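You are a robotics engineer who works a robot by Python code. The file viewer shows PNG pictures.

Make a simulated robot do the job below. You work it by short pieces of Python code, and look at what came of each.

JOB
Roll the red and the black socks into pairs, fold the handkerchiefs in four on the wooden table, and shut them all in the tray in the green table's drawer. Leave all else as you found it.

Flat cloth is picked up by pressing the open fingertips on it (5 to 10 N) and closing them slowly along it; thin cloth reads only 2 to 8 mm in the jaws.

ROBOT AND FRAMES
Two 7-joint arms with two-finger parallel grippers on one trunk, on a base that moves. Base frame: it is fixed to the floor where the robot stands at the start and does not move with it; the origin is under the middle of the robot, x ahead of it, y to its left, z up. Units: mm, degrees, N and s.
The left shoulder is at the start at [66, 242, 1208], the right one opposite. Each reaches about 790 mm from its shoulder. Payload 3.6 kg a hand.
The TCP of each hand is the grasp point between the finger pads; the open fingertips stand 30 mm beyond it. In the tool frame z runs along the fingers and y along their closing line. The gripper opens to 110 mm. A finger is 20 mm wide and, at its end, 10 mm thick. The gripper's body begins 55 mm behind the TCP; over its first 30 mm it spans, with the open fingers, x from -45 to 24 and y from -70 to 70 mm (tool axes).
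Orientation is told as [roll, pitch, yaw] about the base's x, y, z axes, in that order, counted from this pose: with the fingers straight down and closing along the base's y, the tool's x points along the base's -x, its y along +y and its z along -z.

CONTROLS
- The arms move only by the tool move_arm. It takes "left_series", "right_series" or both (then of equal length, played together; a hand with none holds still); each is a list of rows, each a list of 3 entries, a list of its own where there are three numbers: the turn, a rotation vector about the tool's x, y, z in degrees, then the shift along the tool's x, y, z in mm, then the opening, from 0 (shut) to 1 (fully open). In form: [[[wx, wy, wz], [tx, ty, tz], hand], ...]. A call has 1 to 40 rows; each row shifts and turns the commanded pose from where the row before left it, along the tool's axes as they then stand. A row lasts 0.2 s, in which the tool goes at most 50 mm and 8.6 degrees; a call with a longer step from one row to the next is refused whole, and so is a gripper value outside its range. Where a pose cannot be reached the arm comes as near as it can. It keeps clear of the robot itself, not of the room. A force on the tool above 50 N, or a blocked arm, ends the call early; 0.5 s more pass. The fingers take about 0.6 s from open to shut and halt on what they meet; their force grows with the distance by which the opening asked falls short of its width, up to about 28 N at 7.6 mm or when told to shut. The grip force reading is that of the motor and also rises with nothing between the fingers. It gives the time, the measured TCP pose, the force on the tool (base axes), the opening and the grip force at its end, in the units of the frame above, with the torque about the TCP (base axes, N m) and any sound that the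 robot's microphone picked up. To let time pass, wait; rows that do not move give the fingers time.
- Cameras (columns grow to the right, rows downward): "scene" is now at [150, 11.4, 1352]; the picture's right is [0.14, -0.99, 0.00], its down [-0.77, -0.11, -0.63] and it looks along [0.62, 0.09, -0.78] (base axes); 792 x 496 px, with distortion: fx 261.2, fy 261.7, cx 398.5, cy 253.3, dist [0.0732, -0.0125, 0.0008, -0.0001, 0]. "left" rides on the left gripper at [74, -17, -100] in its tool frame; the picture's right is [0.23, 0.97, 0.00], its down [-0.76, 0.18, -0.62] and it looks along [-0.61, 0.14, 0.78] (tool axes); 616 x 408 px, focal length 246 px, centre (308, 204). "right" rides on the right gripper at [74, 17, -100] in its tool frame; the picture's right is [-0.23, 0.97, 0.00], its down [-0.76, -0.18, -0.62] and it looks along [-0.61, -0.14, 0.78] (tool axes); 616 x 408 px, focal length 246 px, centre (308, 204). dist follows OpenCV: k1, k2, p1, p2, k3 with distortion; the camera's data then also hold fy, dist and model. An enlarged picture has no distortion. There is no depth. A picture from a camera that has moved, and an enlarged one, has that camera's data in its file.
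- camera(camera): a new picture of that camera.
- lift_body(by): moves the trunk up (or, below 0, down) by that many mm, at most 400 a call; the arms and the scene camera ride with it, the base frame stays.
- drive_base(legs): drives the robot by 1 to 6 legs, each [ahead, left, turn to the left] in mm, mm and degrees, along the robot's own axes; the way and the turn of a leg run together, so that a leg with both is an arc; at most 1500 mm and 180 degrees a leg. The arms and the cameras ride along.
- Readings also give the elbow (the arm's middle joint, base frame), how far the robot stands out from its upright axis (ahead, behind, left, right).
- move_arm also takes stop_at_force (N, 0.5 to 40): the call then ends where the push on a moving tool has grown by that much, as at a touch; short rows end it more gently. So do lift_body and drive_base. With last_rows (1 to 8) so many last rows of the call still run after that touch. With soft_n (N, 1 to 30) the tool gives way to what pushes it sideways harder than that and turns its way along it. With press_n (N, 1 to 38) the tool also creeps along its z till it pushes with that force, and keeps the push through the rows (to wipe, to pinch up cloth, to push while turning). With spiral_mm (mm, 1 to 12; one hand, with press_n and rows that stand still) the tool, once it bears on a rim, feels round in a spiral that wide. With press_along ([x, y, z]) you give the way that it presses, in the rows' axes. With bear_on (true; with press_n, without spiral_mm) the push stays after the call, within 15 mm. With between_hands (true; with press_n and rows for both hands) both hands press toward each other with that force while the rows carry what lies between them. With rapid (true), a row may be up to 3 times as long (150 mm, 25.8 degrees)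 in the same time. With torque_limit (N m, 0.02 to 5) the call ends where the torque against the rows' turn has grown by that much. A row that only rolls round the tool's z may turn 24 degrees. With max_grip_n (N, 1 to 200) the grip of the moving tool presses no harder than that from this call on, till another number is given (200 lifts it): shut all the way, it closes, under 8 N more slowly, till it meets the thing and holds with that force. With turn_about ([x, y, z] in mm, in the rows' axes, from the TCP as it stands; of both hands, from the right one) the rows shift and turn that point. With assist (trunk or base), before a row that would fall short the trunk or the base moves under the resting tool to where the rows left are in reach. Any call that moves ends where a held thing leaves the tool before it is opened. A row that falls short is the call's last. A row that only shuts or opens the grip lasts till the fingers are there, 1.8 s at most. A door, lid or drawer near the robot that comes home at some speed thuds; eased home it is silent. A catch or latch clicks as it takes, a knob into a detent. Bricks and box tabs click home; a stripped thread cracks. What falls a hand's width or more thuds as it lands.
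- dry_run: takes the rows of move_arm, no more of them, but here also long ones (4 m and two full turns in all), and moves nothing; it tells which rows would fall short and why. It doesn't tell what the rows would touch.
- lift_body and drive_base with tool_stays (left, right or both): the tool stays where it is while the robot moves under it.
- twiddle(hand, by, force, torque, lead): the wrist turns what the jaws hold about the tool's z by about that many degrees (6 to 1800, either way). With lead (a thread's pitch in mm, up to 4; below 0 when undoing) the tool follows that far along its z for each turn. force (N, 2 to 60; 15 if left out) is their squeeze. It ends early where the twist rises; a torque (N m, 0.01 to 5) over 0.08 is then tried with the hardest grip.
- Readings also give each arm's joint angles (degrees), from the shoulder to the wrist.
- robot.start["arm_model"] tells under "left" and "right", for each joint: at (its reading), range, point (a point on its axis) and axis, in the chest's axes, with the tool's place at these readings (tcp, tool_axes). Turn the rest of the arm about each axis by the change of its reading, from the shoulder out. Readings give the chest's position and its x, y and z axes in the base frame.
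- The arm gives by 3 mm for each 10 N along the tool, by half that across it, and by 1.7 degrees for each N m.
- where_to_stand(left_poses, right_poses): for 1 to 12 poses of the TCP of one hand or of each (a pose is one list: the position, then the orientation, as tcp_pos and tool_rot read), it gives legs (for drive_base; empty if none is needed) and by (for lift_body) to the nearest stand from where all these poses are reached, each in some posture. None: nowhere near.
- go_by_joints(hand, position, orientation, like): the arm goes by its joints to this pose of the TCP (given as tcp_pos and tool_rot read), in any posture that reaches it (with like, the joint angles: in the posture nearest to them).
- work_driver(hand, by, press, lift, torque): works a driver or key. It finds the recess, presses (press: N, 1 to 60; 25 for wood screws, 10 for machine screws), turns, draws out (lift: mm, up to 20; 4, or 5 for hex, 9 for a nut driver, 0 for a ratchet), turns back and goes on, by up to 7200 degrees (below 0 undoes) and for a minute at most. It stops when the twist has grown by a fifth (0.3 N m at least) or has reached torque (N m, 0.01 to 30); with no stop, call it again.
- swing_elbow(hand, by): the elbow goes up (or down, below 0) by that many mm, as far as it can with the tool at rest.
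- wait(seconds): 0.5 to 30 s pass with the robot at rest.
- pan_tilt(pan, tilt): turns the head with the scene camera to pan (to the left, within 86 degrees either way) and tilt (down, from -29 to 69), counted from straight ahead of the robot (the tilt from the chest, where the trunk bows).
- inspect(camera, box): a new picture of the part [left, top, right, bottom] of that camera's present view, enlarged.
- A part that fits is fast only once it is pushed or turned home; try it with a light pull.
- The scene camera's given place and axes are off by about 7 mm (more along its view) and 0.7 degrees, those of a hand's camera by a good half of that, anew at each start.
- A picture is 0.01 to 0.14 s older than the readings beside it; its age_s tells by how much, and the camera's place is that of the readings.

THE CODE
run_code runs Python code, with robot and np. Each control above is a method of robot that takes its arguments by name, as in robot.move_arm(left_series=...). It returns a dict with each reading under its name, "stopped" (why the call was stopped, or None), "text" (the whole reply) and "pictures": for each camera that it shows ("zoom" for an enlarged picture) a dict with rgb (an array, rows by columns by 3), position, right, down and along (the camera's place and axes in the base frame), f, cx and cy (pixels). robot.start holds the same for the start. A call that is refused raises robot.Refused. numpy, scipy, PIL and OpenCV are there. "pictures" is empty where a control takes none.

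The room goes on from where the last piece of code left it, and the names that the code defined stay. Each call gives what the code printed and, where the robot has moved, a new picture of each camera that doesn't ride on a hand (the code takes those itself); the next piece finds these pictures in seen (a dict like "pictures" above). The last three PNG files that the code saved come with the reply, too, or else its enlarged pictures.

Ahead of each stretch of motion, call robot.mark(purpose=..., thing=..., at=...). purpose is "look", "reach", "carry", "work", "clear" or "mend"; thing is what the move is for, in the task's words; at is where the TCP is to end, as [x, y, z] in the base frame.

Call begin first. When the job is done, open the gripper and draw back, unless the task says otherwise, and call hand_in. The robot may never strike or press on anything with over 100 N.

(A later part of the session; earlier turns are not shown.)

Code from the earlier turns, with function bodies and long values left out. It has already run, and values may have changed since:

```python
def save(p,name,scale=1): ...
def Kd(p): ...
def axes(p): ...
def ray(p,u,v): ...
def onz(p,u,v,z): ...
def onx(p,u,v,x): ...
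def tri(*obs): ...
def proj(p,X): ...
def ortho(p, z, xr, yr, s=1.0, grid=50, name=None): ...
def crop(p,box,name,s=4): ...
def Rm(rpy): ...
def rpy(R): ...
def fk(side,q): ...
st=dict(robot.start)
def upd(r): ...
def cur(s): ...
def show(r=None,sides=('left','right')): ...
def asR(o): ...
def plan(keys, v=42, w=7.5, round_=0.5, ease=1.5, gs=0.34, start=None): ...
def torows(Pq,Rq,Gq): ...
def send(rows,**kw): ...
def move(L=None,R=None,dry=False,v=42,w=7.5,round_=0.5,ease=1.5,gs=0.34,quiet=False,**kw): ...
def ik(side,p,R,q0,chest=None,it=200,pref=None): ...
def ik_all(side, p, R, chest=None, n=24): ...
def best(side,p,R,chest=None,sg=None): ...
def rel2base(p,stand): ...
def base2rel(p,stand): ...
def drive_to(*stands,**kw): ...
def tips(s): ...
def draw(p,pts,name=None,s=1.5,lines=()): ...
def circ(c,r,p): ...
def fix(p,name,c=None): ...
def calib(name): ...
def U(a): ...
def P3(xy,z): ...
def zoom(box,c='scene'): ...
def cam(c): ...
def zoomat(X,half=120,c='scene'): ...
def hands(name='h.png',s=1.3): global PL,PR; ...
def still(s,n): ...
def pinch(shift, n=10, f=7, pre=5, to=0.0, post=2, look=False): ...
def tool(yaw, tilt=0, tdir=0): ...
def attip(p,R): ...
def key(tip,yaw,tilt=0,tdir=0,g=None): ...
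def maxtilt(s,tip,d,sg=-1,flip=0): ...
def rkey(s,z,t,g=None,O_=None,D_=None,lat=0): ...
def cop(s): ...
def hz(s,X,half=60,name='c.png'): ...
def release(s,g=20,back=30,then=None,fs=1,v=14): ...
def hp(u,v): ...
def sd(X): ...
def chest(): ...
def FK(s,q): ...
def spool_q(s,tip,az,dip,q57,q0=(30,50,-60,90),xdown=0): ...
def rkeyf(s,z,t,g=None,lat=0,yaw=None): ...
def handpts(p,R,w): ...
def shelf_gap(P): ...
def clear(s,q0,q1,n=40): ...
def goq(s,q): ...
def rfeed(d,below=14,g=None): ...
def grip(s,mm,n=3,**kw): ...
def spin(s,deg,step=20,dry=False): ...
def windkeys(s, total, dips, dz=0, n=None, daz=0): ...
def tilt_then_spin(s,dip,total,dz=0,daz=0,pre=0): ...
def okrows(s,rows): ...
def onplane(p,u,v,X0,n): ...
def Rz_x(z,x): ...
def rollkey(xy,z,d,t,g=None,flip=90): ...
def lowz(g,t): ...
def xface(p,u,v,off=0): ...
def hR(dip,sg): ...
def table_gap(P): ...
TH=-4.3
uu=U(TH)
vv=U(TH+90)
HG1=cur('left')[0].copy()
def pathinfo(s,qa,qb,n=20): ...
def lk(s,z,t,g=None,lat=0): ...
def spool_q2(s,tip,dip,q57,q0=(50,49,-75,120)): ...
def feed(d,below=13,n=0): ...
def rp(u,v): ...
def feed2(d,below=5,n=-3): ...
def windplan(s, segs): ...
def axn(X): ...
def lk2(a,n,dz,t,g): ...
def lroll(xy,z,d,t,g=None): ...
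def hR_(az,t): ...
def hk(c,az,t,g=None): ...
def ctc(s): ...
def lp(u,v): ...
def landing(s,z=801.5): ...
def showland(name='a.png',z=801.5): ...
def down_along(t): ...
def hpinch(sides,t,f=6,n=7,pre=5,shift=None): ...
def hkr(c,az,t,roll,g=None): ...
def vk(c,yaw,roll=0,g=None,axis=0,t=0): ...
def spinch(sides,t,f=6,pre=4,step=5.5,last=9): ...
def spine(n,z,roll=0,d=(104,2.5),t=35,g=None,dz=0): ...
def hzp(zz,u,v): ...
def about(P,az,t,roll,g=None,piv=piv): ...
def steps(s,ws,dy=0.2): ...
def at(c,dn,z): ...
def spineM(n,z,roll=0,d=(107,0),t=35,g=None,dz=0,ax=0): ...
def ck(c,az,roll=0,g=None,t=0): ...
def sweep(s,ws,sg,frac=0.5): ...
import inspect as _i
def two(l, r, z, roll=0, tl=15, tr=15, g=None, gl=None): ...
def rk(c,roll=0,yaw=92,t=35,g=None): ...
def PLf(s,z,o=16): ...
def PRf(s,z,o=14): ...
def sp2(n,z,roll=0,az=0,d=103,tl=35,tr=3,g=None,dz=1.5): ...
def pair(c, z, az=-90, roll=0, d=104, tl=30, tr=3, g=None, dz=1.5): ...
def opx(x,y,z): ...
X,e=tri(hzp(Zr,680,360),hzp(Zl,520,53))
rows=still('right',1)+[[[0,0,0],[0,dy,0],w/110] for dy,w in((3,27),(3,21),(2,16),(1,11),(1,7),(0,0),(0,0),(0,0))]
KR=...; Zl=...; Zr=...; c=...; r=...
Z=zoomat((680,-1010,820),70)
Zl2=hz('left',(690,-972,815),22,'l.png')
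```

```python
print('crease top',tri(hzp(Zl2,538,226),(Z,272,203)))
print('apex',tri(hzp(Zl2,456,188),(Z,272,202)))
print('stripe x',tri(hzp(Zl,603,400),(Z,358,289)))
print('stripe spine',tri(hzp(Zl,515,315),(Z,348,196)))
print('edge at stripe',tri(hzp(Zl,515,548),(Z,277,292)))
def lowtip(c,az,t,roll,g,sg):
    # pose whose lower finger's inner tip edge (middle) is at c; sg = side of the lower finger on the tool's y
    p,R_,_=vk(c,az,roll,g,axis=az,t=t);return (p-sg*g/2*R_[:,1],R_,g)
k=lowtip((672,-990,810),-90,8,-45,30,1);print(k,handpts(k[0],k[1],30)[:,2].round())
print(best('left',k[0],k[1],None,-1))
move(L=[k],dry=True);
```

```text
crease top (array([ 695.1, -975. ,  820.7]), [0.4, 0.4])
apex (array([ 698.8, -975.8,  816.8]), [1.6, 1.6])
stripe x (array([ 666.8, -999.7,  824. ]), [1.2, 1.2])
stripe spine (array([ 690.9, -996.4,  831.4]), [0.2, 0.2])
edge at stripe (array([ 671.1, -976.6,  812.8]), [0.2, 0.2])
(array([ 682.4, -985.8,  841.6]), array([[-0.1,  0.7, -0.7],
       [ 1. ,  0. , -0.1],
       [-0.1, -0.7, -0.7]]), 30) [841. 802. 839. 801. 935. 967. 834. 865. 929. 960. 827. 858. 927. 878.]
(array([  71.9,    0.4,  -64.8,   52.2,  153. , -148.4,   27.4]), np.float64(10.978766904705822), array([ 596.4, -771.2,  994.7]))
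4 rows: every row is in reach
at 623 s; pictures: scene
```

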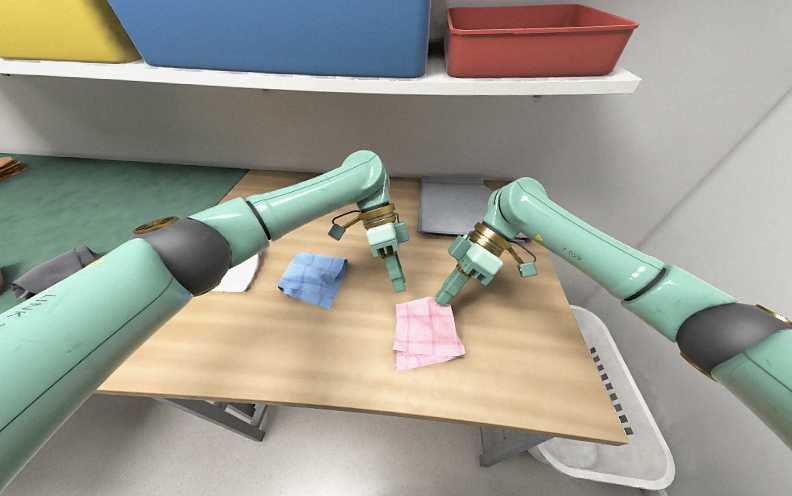

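```python
c=ctc('right');print(c)
KR=[hkr((c[0]+1,c[1],856),90,34,33),hkr((c[0]+1,c[1]-1,861),90,32,36)]
KL=[lowtip((716,-988,822),-90,10,-42,32,1),lowtip((706,-990,811.5),-90,8,-46,32,1)]
r=move(L=KL,R=KR,dry=True,v=12)
if 'every row' in r['text']:
    robot.mark(purpose='reach',thing='pink handkerchief',at=KL[-1][0].tolist())
    r=move(L=KL,R=KR,v=12)
    Zl=hz('left',(690,-985,822),40,'l.png');Z=zoomat((680,-1010,825),70);save(Z,'z.png',1.0)
```

```text
[  680.9 -1067.4   844.7]
5 rows: every row is in reach
L [715.9, -986.4, 843.5] [-46.4, -5.6, -84.0] F [-0.4, 0.1, -0.7] w 32.0 g 0.1 q [83, -8, -85, 28, 165, -141, 6] el [609, -816, 1044]
R [699.4, -1076.9, 885.9] [40.3, -25.3, 69.7] F [0.5, 0.0, 0.3] w 2.0 g 24.3 q [69, 29, -60, 82, 145, -116, 8] el [567, -1358, 995]
t 624.2 stopped None ["left joints allow a turn about the tool's z of: [200.0, -160.0]", "right joints allow a turn about the tool's z of: [190.0, -210.0]"]
at 624 s; pictures: scene, l.png, z.png
```

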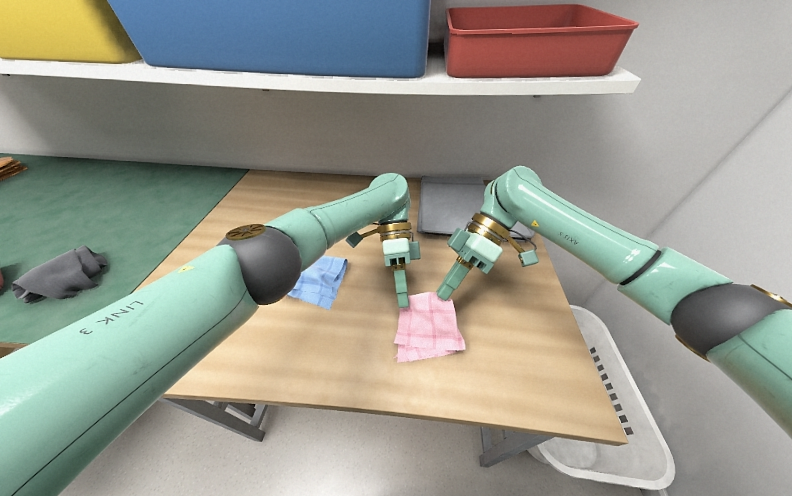

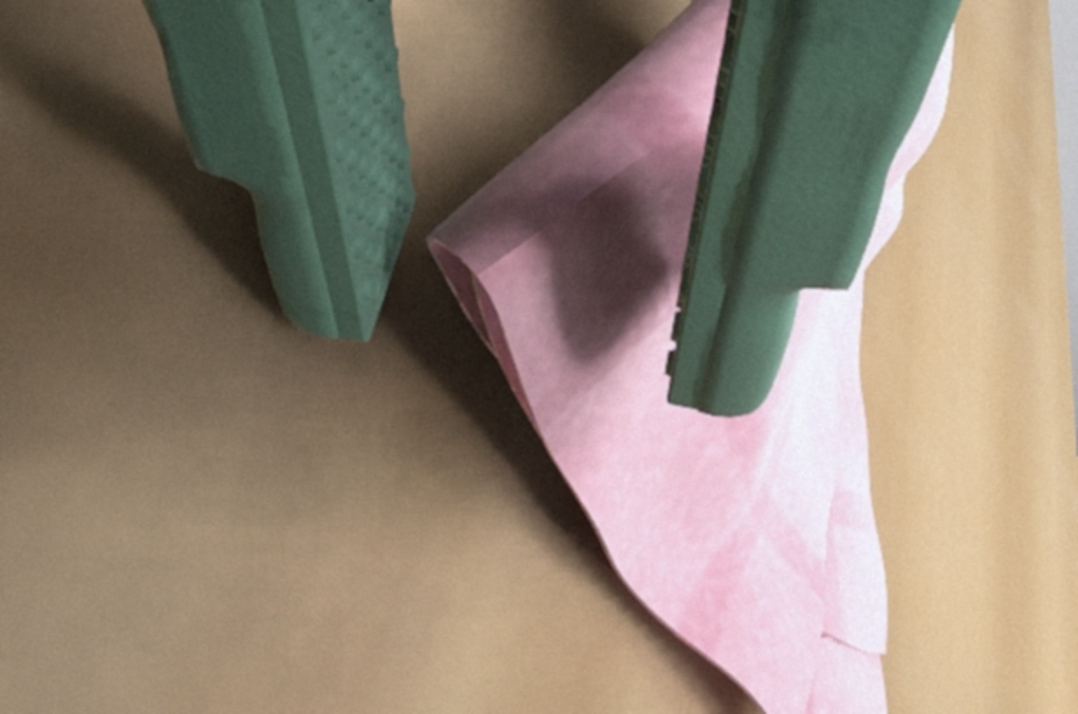

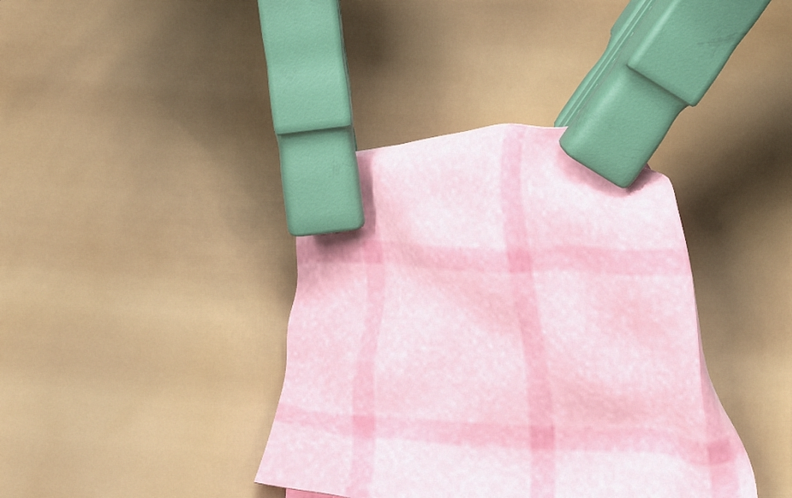

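```python
KL=[lowtip((696,-993,811),-90,8,-48,30,1),lowtip((686,-994,812),-90,8,-48,26,1)]
robot.mark(purpose='reach',thing='pink handkerchief',at=KL[-1][0].tolist())
print(handpts(KL[-1][0],KL[-1][1],26)[:,2].round())
r=move(L=KL,v=9)
Zl=hz('left',(688,-987,820),32,'l.png');Z=zoomat((680,-1010,825),70);save(Z,'z.png',1.0)
```

```text
[841. 804. 839. 802. 936. 965. 829. 858. 929. 959. 822. 852. 925. 873.]
L [700.1, -989.2, 841.5] [-48.3, -5.4, -84.3] F [-0.3, -0.1, -0.7] w 25.0 g 0.1 q [81, -5, -83, 36, 164, -141, 12] el [609, -801, 1033]
t 625.2 stopped None ["left joints allow a turn about the tool's z of: [200.0, -160.0]"]
at 625 s; pictures: scene, l.png, z.png
```

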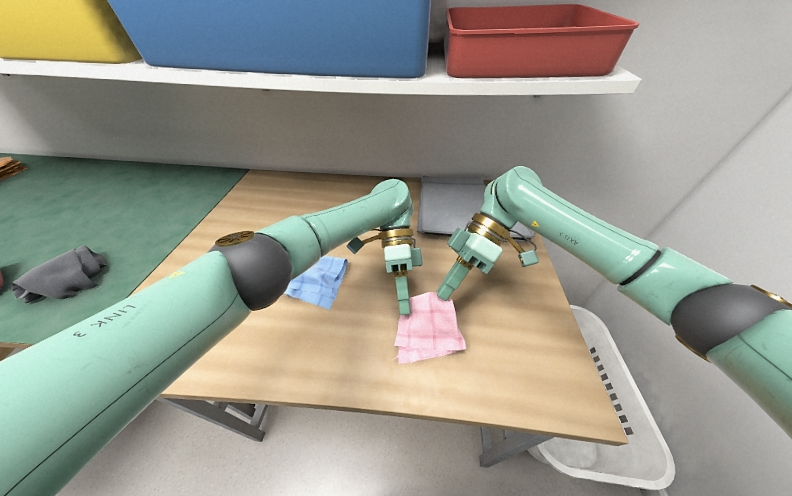

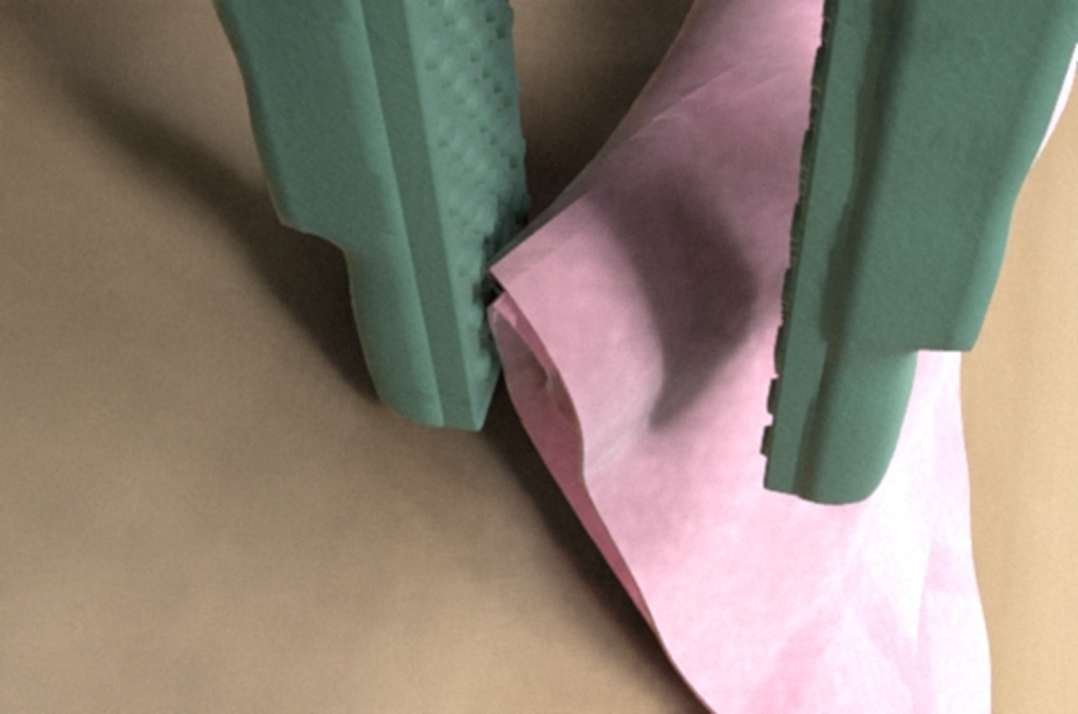

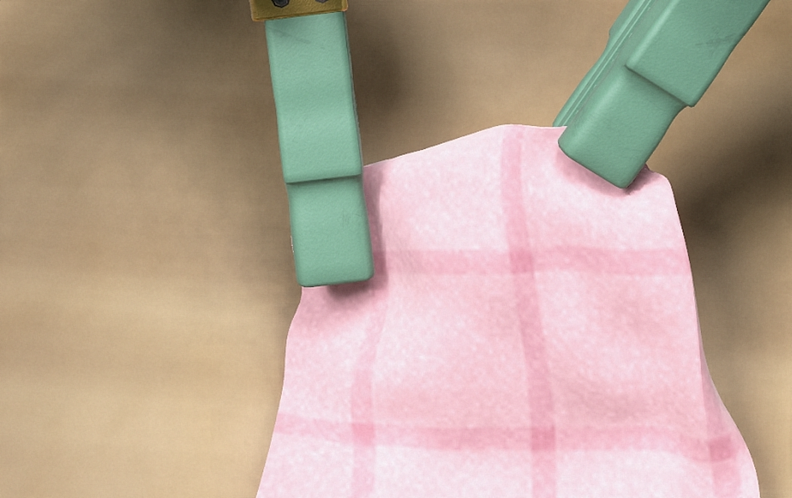

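```python
rows=[[[0,0,0],[0,dy,0],w/110] for dy,w in((3,24),(3,19),(3,13),(2,7),(0,0),(0,0),(0,0))]
r=send({'left':rows});show(r,('left',));print(ctc('left'),ctc('right'))
Zl=hz('left',(688,-987,818),28,'l.png');Z=zoomat((660,-1020,825),85);save(Z,'z.png',1.0)
```

```text
L [707.1, -989.9, 833.7] [-48.2, -5.5, -84.2] F [-0.4, -0.2, 0.1] w 3.5 g 25.5 q [81, -9, -82, 26, 163, -143, 8] el [604, -822, 1035]
t 627.3 stopped None ["left joints allow a turn about the tool's z of: [190.0, -160.0]"]
[ 684.  -984.2  812.8] [  681.5 -1069.2   860.7]
at 627 s; pictures: scene, l.png, z.png
```

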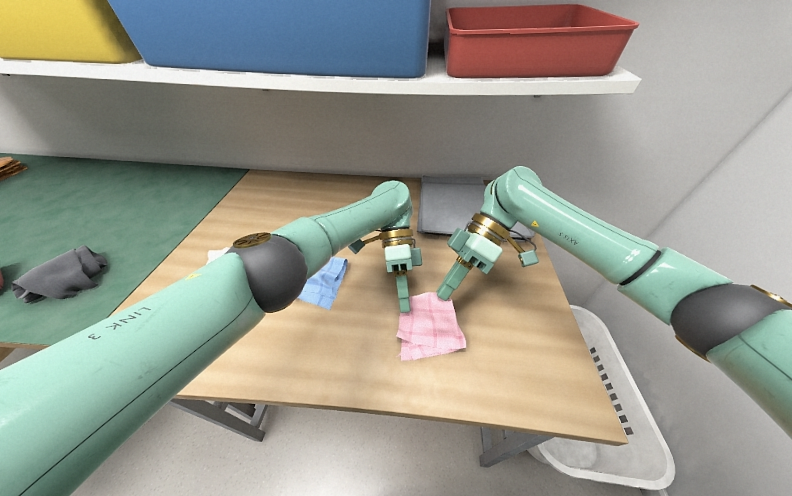

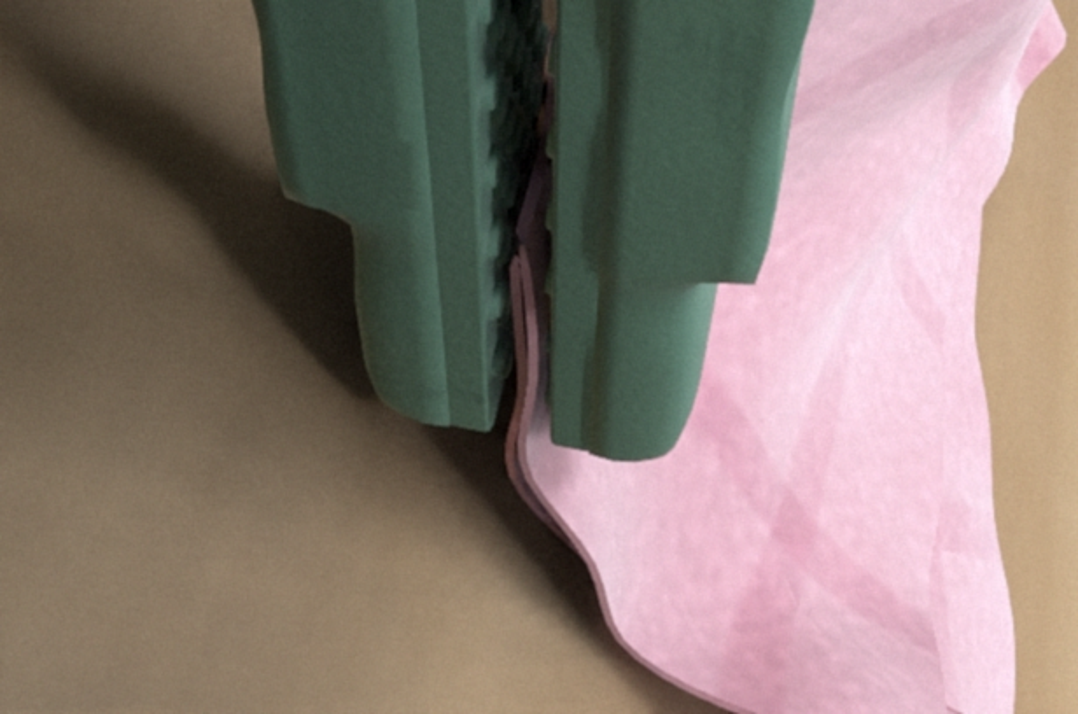

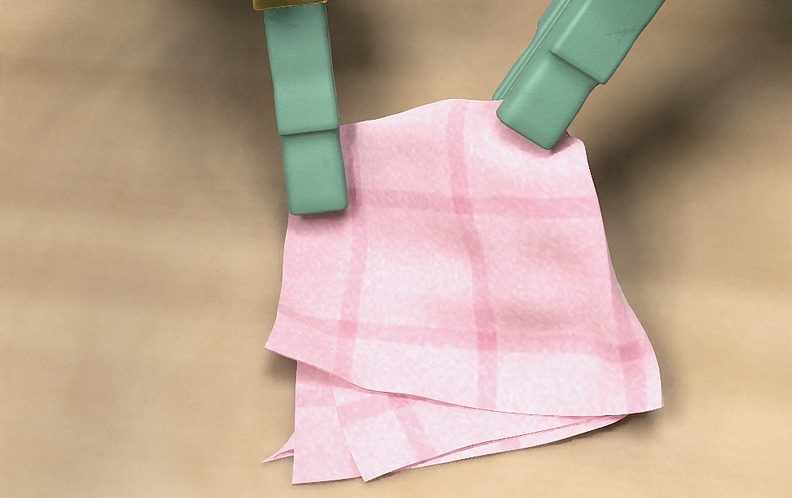

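```python
def pr(c,z,az=-90,roll=0,d=100,tl=5,tr=20,g=None,dz=0,rr=None):
    # both hands by their outer tip edges; roll<0: wrists lead away from the robot
    c=np.array(c,float);h=0.5*d*U(az)[:2];n=c-h;f=c+h;rr=roll if rr is None else rr
    return hkr((n[0],n[1],z),az,tl,roll,g),hkr((f[0],f[1],z+dz),az+180,tr,-rr,g)
ks=[pr((680,-1025),850,-91,-38,d=95,tl=7,tr=27,dz=24,rr=-33),pr((660,-1015),915,-90,-22,d=99,tl=6,tr=22,dz=6),pr((635,-1000),990,-90,-8,d=100,tl=6,tr=20,dz=4)]
Lk,Rk=[k[0] for k in ks],[k[1] for k in ks]
r=move(L=Lk,R=Rk,dry=True,v=26)
if 'every row' in r['text']:
    robot.mark(purpose='carry',thing='pink handkerchief',at=Lk[-1][0].tolist())
    r=move(L=Lk,R=Rk,v=26)
    Zl=hz('left',(635,-960,930),70,'l.png');Zr=hz('right',(635,-1045,930),70,'r.png');Z=zoomat((635,-1000,940),85);save(Z,'z.png',1.2)
```

```text
10 rows: every row is in reach
L [639.5, -956.7, 1020.6] [-8.1, -5.9, -89.1] F [-0.8, -0.3, -0.6] w 3.5 g 25.9 q [100, 21, -75, 107, 144, -122, 41] el [618, -660, 1136]
R [640.4, -1050.4, 1024.8] [9.2, -19.9, 87.2] F [0.6, 0.2, 0.3] w 2.0 g 24.1 q [89, 32, -63, 115, 139, -115, 33] el [593, -1373, 1090]
t 630.1 stopped None ["left joints allow a turn about the tool's z of: [240.0, -180.0]", "right joints allow a turn about the tool's z of: [190.0, -240.0]"]
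at 631 s; pictures: scene, l.png, r.png, z.png
```

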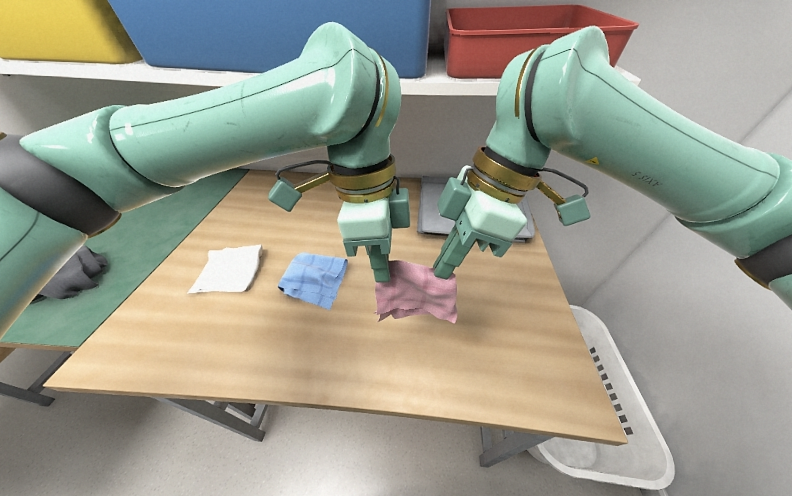

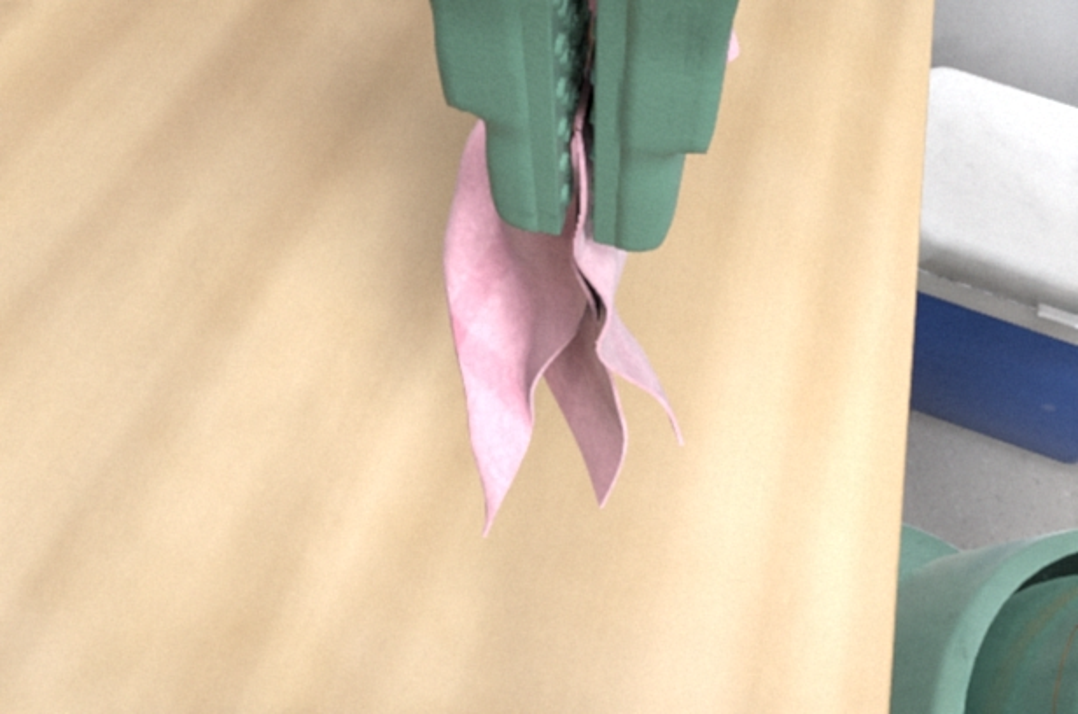

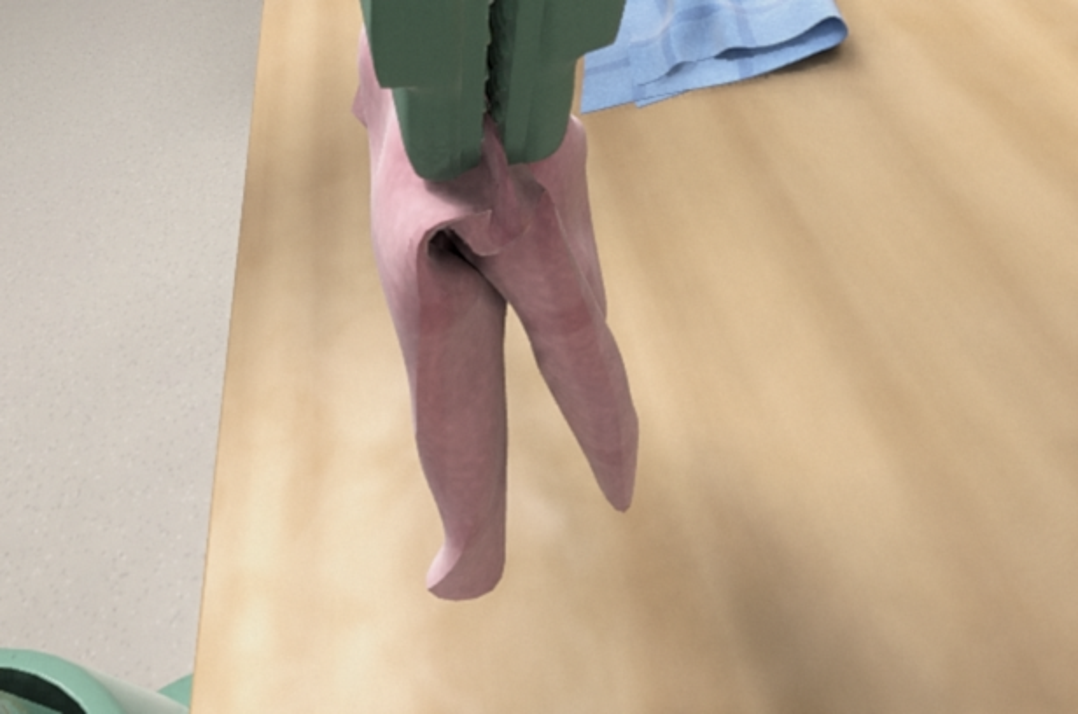

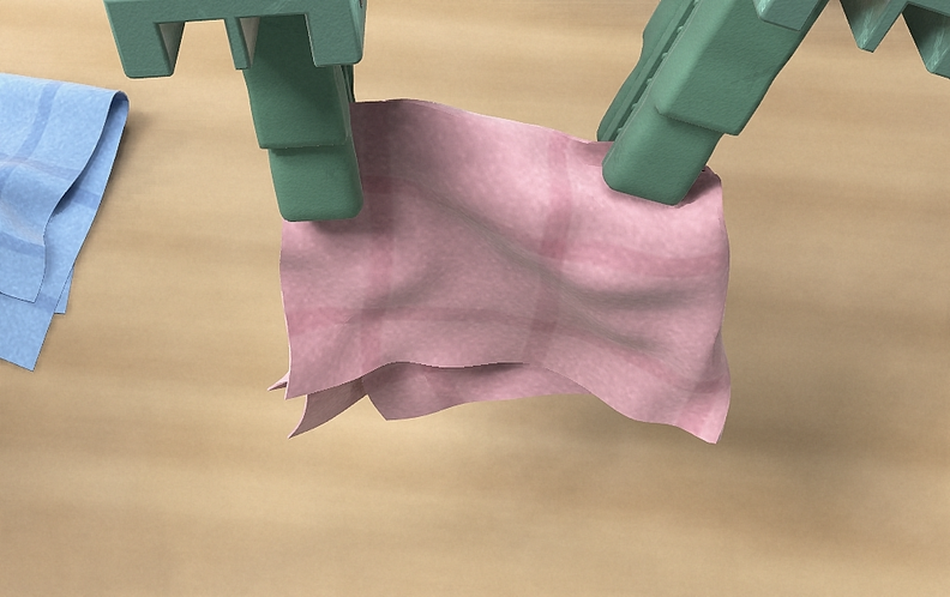

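```python
robot.mark(purpose='carry',thing='pink handkerchief',at=[475,330,1020])
r=drive_to((222,-460,0),(100,-200,-2),(72,350,-4.3))
p=cam('scene');save(p,'s.png',2);hands('h.png')
```

```text
L [470.8, 359.5, 1020.7] [-8.1, -5.9, -92.6] F [-0.1, -0.1, -0.7] w 3.5 g 25.7 q [100, 21, -75, 107, 144, -122, 41] el [468, 656, 1137]
R [465.9, 265.6, 1025.3] [8.7, -19.9, 83.8] F [0.7, 0.3, 0.3] w 2.0 g 24.9 q [89, 32, -63, 115, 138, -115, 33] el [399, -54, 1091]
t 639.2 stopped None []
[59.1, 350.4, -3.4] [128.7, 348.6, 1140.1]
at 640 s; pictures: scene, s.png, h.png
```

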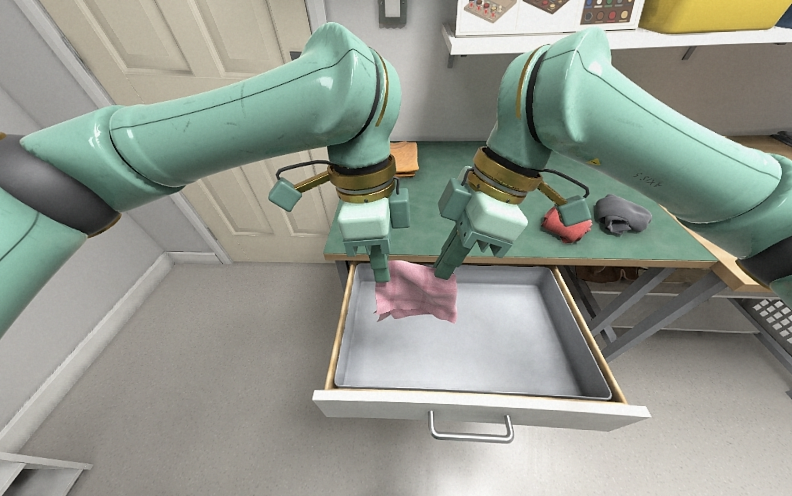

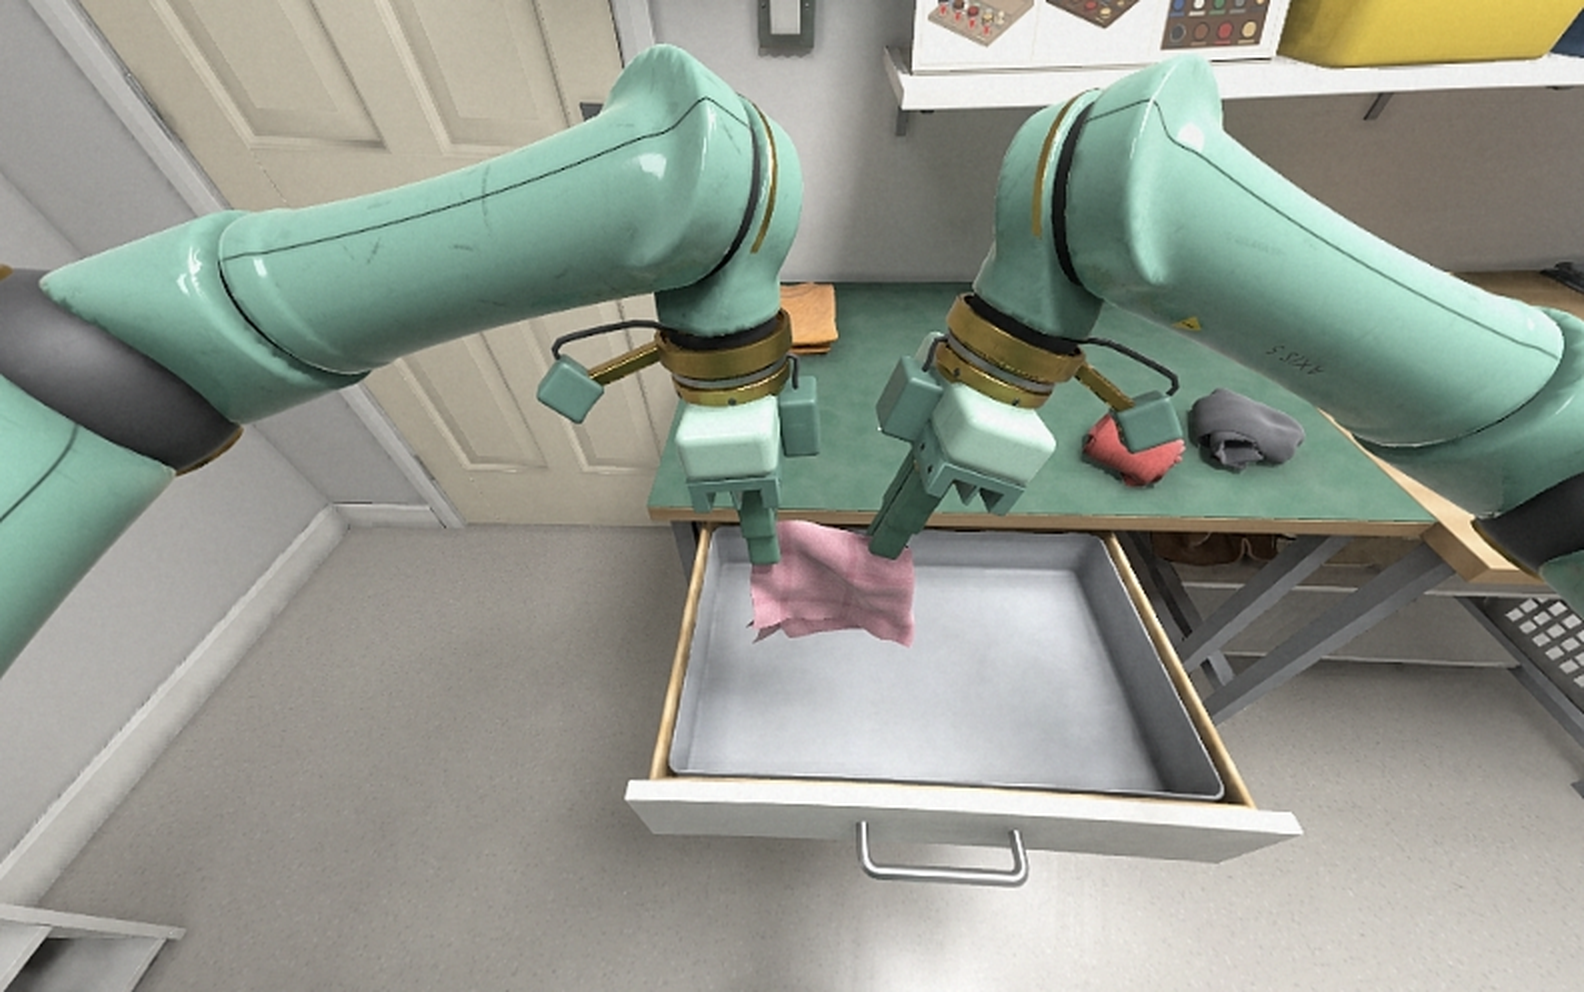

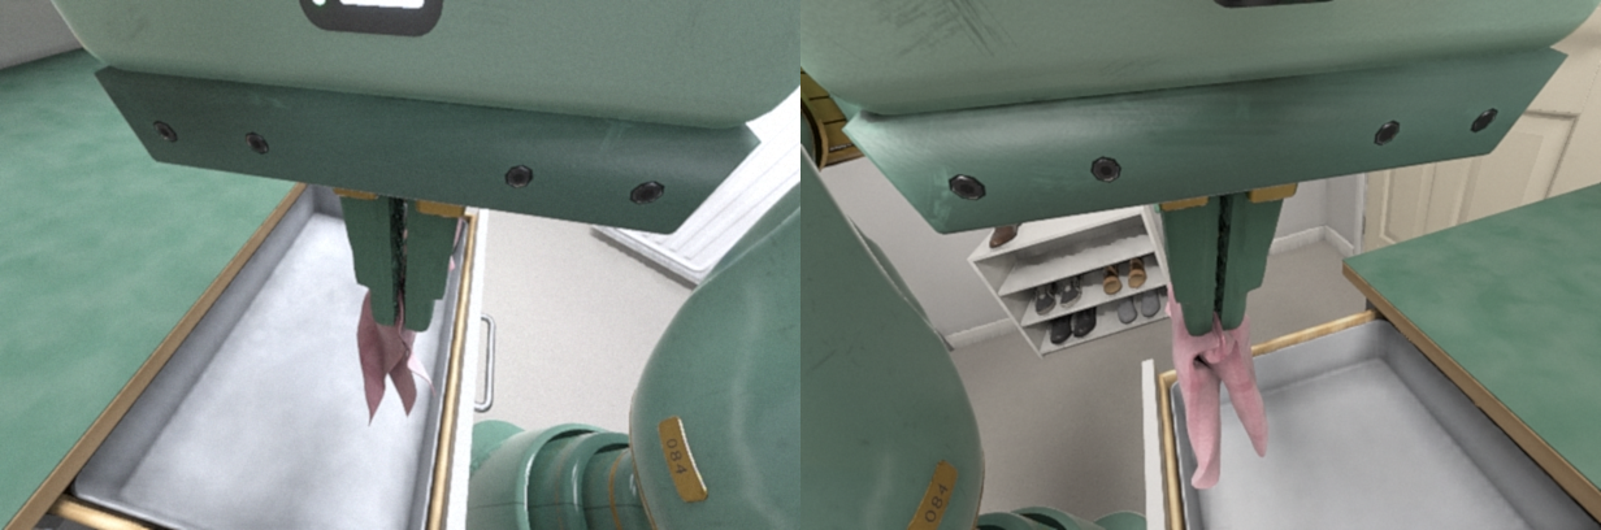

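```python
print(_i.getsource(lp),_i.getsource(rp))
sp=lambda u,v:(p,(u+.5)/2-.5,(v+.5)/2-.5)
T={'floor far right':(sp(1078,570),lp(315,213)),
'floor far left':(sp(722,560),rp(1378,357)),
'panel top front left':(sp(626,798),rp(1141,362)),
'panel top back left':(sp(629,781),rp(1152,360)),
'drawer inner corner near left':(sp(668,778),rp(1168,380)),
'table corner left':(sp(649,507),rp(1343,260)),
'panel top front right':(sp(1302,830),lp(489,210))}
for k,v in T.items(): print(k,tri(*v))
Zl=hz('left',(690,420,720),90,'l.png');Zr=hz('right',(690,420,720),90,'r.png');Z=zoomat((560,400,720),200);save(Z,'z.png',1.3)
```

```text
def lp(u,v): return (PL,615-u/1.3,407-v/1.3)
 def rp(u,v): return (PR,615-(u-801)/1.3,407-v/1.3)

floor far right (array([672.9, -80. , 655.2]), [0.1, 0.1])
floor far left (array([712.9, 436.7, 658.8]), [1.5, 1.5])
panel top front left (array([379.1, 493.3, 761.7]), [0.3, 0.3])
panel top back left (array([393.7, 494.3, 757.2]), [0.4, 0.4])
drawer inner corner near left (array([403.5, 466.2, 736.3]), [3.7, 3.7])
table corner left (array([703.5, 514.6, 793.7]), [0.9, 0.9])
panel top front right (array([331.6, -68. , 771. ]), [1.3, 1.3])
at 640 s; pictures: l.png, r.png, z.png
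```

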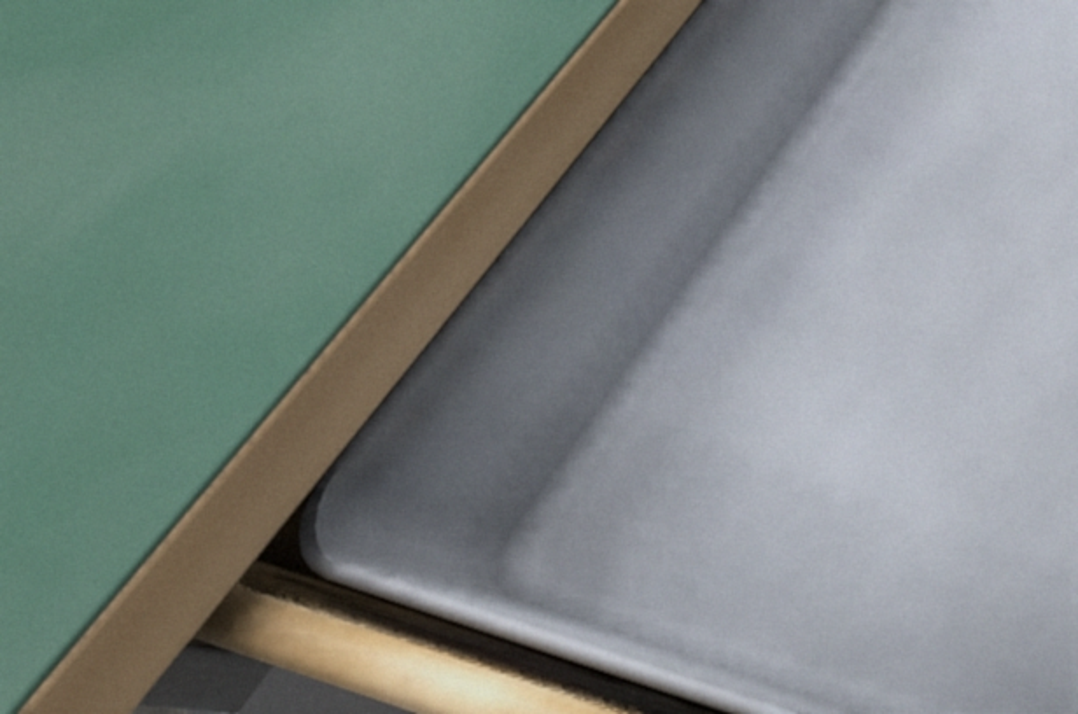

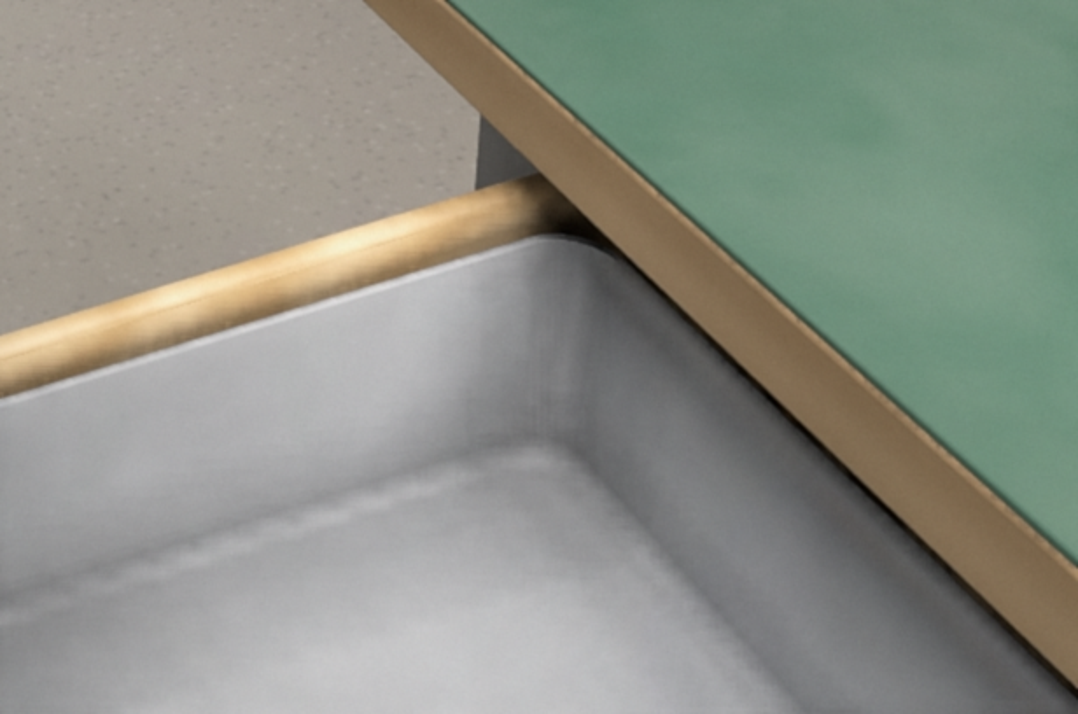

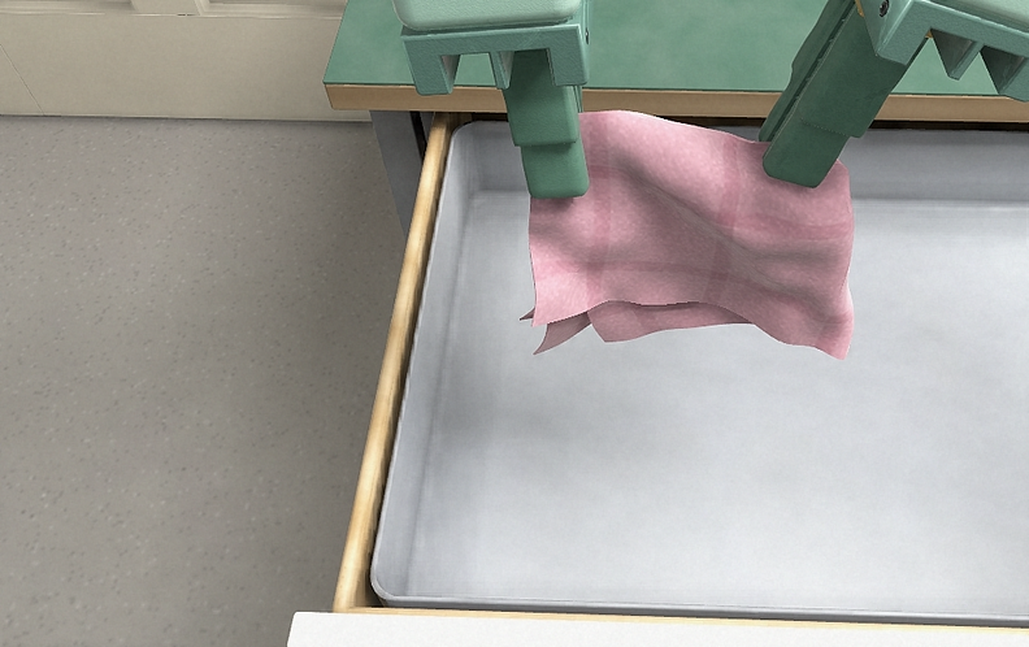

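```python
zs=lambda u,v:(Z,u/1.3,v/1.3)
for k,v in {'floor FL':(hzp(Zl,508,572),hzp(Zr,552,448),zs(477,195)),'rim FL':(hzp(Zl,314,560),hzp(Zr,560,237),zs(460,127)),'table corner':(zs(324,83),rp(1343,260)),'table corner low':(zs(330,108),rp(1346,276))}.items(): print(k,tri(*v))
print('uu',uu,vv,TH)
O=np.array([0.,0,0])
def uvz(X): return np.array([X@uu,X@vv,X[2]]).round(1)
for k,(u,v,z) in {'panel back L':(296,613,765),'panel back R':(1028,628,765),'rim near':(700,607,740),'rim left':(395,450,740),'floor left':(440,400,662),'floor back':(950,203,662),'table edge':(950,98,798),'side top':(375,400,748)}.items(): print(k,uvz(onz(*zs(u,v),z)))
for k,(u,v,z) in {'panel front L':(626,798,765),'panel front R':(1302,830,765),'rim right':(1165,670,740),'floor right':(1125,690,662),'handle':(945,878,720)}.items(): print(k,uvz(onz(*sp(u,v),z)))
print(uvz(HG1))
```

```text
floor FL (array([704.8, 431.3, 661.7]), [4.4, 3.9, 1.2])
rim FL (array([704.4, 436.5, 738. ]), [5.9, 3.5, 2.5])
table corner (array([705.7, 517.6, 791.1]), [0.9, 0.9])
table corner low (array([716.3, 523. , 753.9]), [0.3, 0.3])
uu [ 1.  -0.1  0. ] [0.1 1.  0. ] -4.3
panel back L [354.  519.5 765. ]
panel back R [355.2 181.8 765. ]
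rim near [367.9 330.5 740. ]
rim left [443.  492.9 740. ]
floor left [509.2 488.4 662. ]
floor back [670.8 134.7 662. ]
table edge [652.2 168.8 798. ]
side top [467.5 506.8 748. ]
panel front L [340.4 519.5 765. ]
panel front R [338.3 -48.9 765. ]
rim right [485.9 -21.9 740. ]
floor right [497.5 -19.4 662. ]
handle [297.2 238.6 720. ]
[286.5 233.2 719.9]
at 640 s; pictures: none, as the robot has not moved
```

```python
def D(u,v): return (u*uu+v*vv)[:2]
def tp(u,v,z,roll=-25,ang=0,off=12,d=100,tl=5,tr=20,g=None):
    # pair in drawer axes; the right tips stand 'off' mm farther from the cloth's free edge, along ang (90 = up, 0 = ahead)
    a=np.radians(ang);du,dz=0.5*off*np.cos(a),0.5*off*np.sin(a);az=-90+TH
    return hkr((*D(u-du,v+d/2),z-dz),az,tl,roll,g),hkr((*D(u+du,v-d/2),z+dz),az+180,tr,-roll,g)
V0=385
ks=[tp(330,365,975,-14,90,8),tp(292,V0-4,925,-22,90),tp(298,V0,838,-25,90)]
ks2=[tp(335,V0,812,-25,70),tp(385,V0,795,-25,30),tp(428,V0,770,-25,5),tp(460,V0,730,-25,0),tp(484,V0,698,-25,0),tp(506,V0,686,-25,0)]
Lk,Rk=[k[0] for k in ks],[k[1] for k in ks]
r=move(L=Lk+[k[0] for k in ks2]+[tp(510,V0,672)[0]],R=Rk+[k[1] for k in ks2]+[tp(510,V0,672)[1]],dry=True,v=30)
if 'every row' in r['text']:
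    robot.mark(purpose='carry',thing='pink handkerchief',at=Lk[-1][0].tolist())
    r=move(L=Lk,R=Rk,v=[34,30,24],round_=0.4)
    hands('h.png')
```

```text
20 rows: every row is in reach
L [342.2, 402.2, 859.6] [-25.1, -4.6, -92.2] F [-0.5, -0.2, -0.7] w 3.5 g 25.4 q [73, 30, -83, 125, 127, -111, 40] el [423, 701, 1006]
R [335.5, 308.7, 872.7] [26.4, -18.0, 76.8] F [0.6, 0.1, 0.4] w 2.0 g 24.1 q [64, 30, -74, 127, 117, -102, 38] el [356, -40, 972]
t 642.2 stopped None ["left joints allow a turn about the tool's z of: [240.0, -200.0]", "right joints allow a turn about the tool's z of: [210.0, -240.0]"]
at 642 s; pictures: scene, h.png
```

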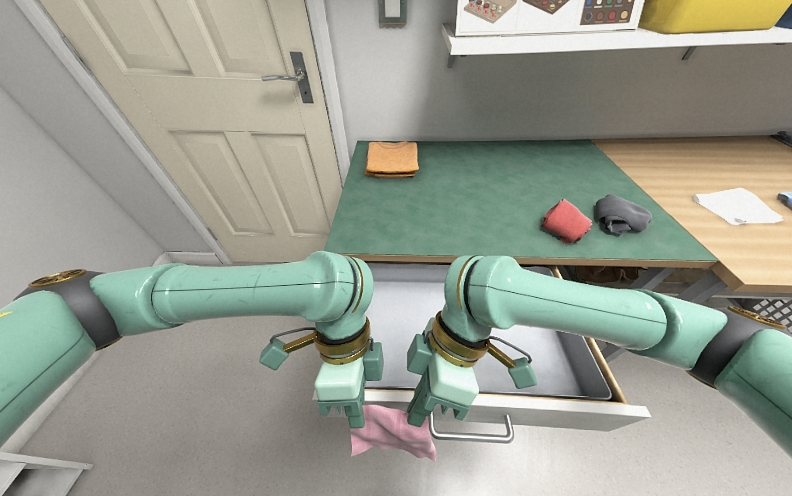

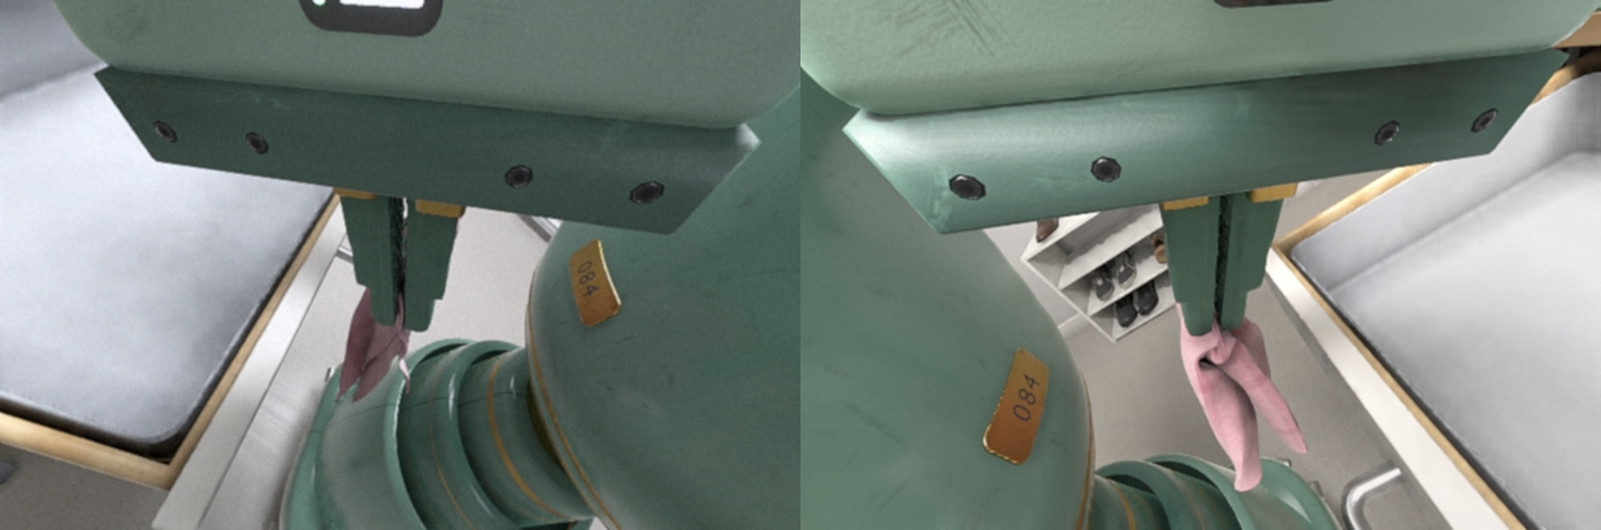

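```python
ks2=[tp(335,V0,812,-25,70),tp(385,V0,795,-25,30),tp(428,V0,770,-25,5),tp(460,V0,730,-25,0),tp(484,V0,700,-25,0),tp(502,V0,688,-25,0)]
Lk,Rk=[k[0] for k in ks2],[k[1] for k in ks2]
robot.mark(purpose='carry',thing='pink handkerchief',at=Lk[-1][0].tolist())
r=move(L=Lk,R=Rk,v=20)
hands('h.png');Z=zoomat((*D(450,V0),675),110);save(Z,'z.png',1.3)
```

```text
L [539.6, 389.2, 715.8] [-25.0, -4.3, -92.1] F [0.0, 0.1, -0.8] w 3.5 g 25.4 q [66, 10, -74, 58, 114, -113, -7] el [422, 597, 962]
R [544.9, 295.7, 716.9] [26.2, -18.0, 77.2] F [0.5, -0.1, 0.5] w 2.0 g 24.6 q [61, 9, -65, 55, 112, -104, -15] el [379, 70, 946]
t 645.9 stopped None ["left joints allow a turn about the tool's z of: [170.0, -190.0]", "right joints allow a turn about the tool's z of: [210.0, -160.0]"]
at 646 s; pictures: scene, h.png, z.png
```

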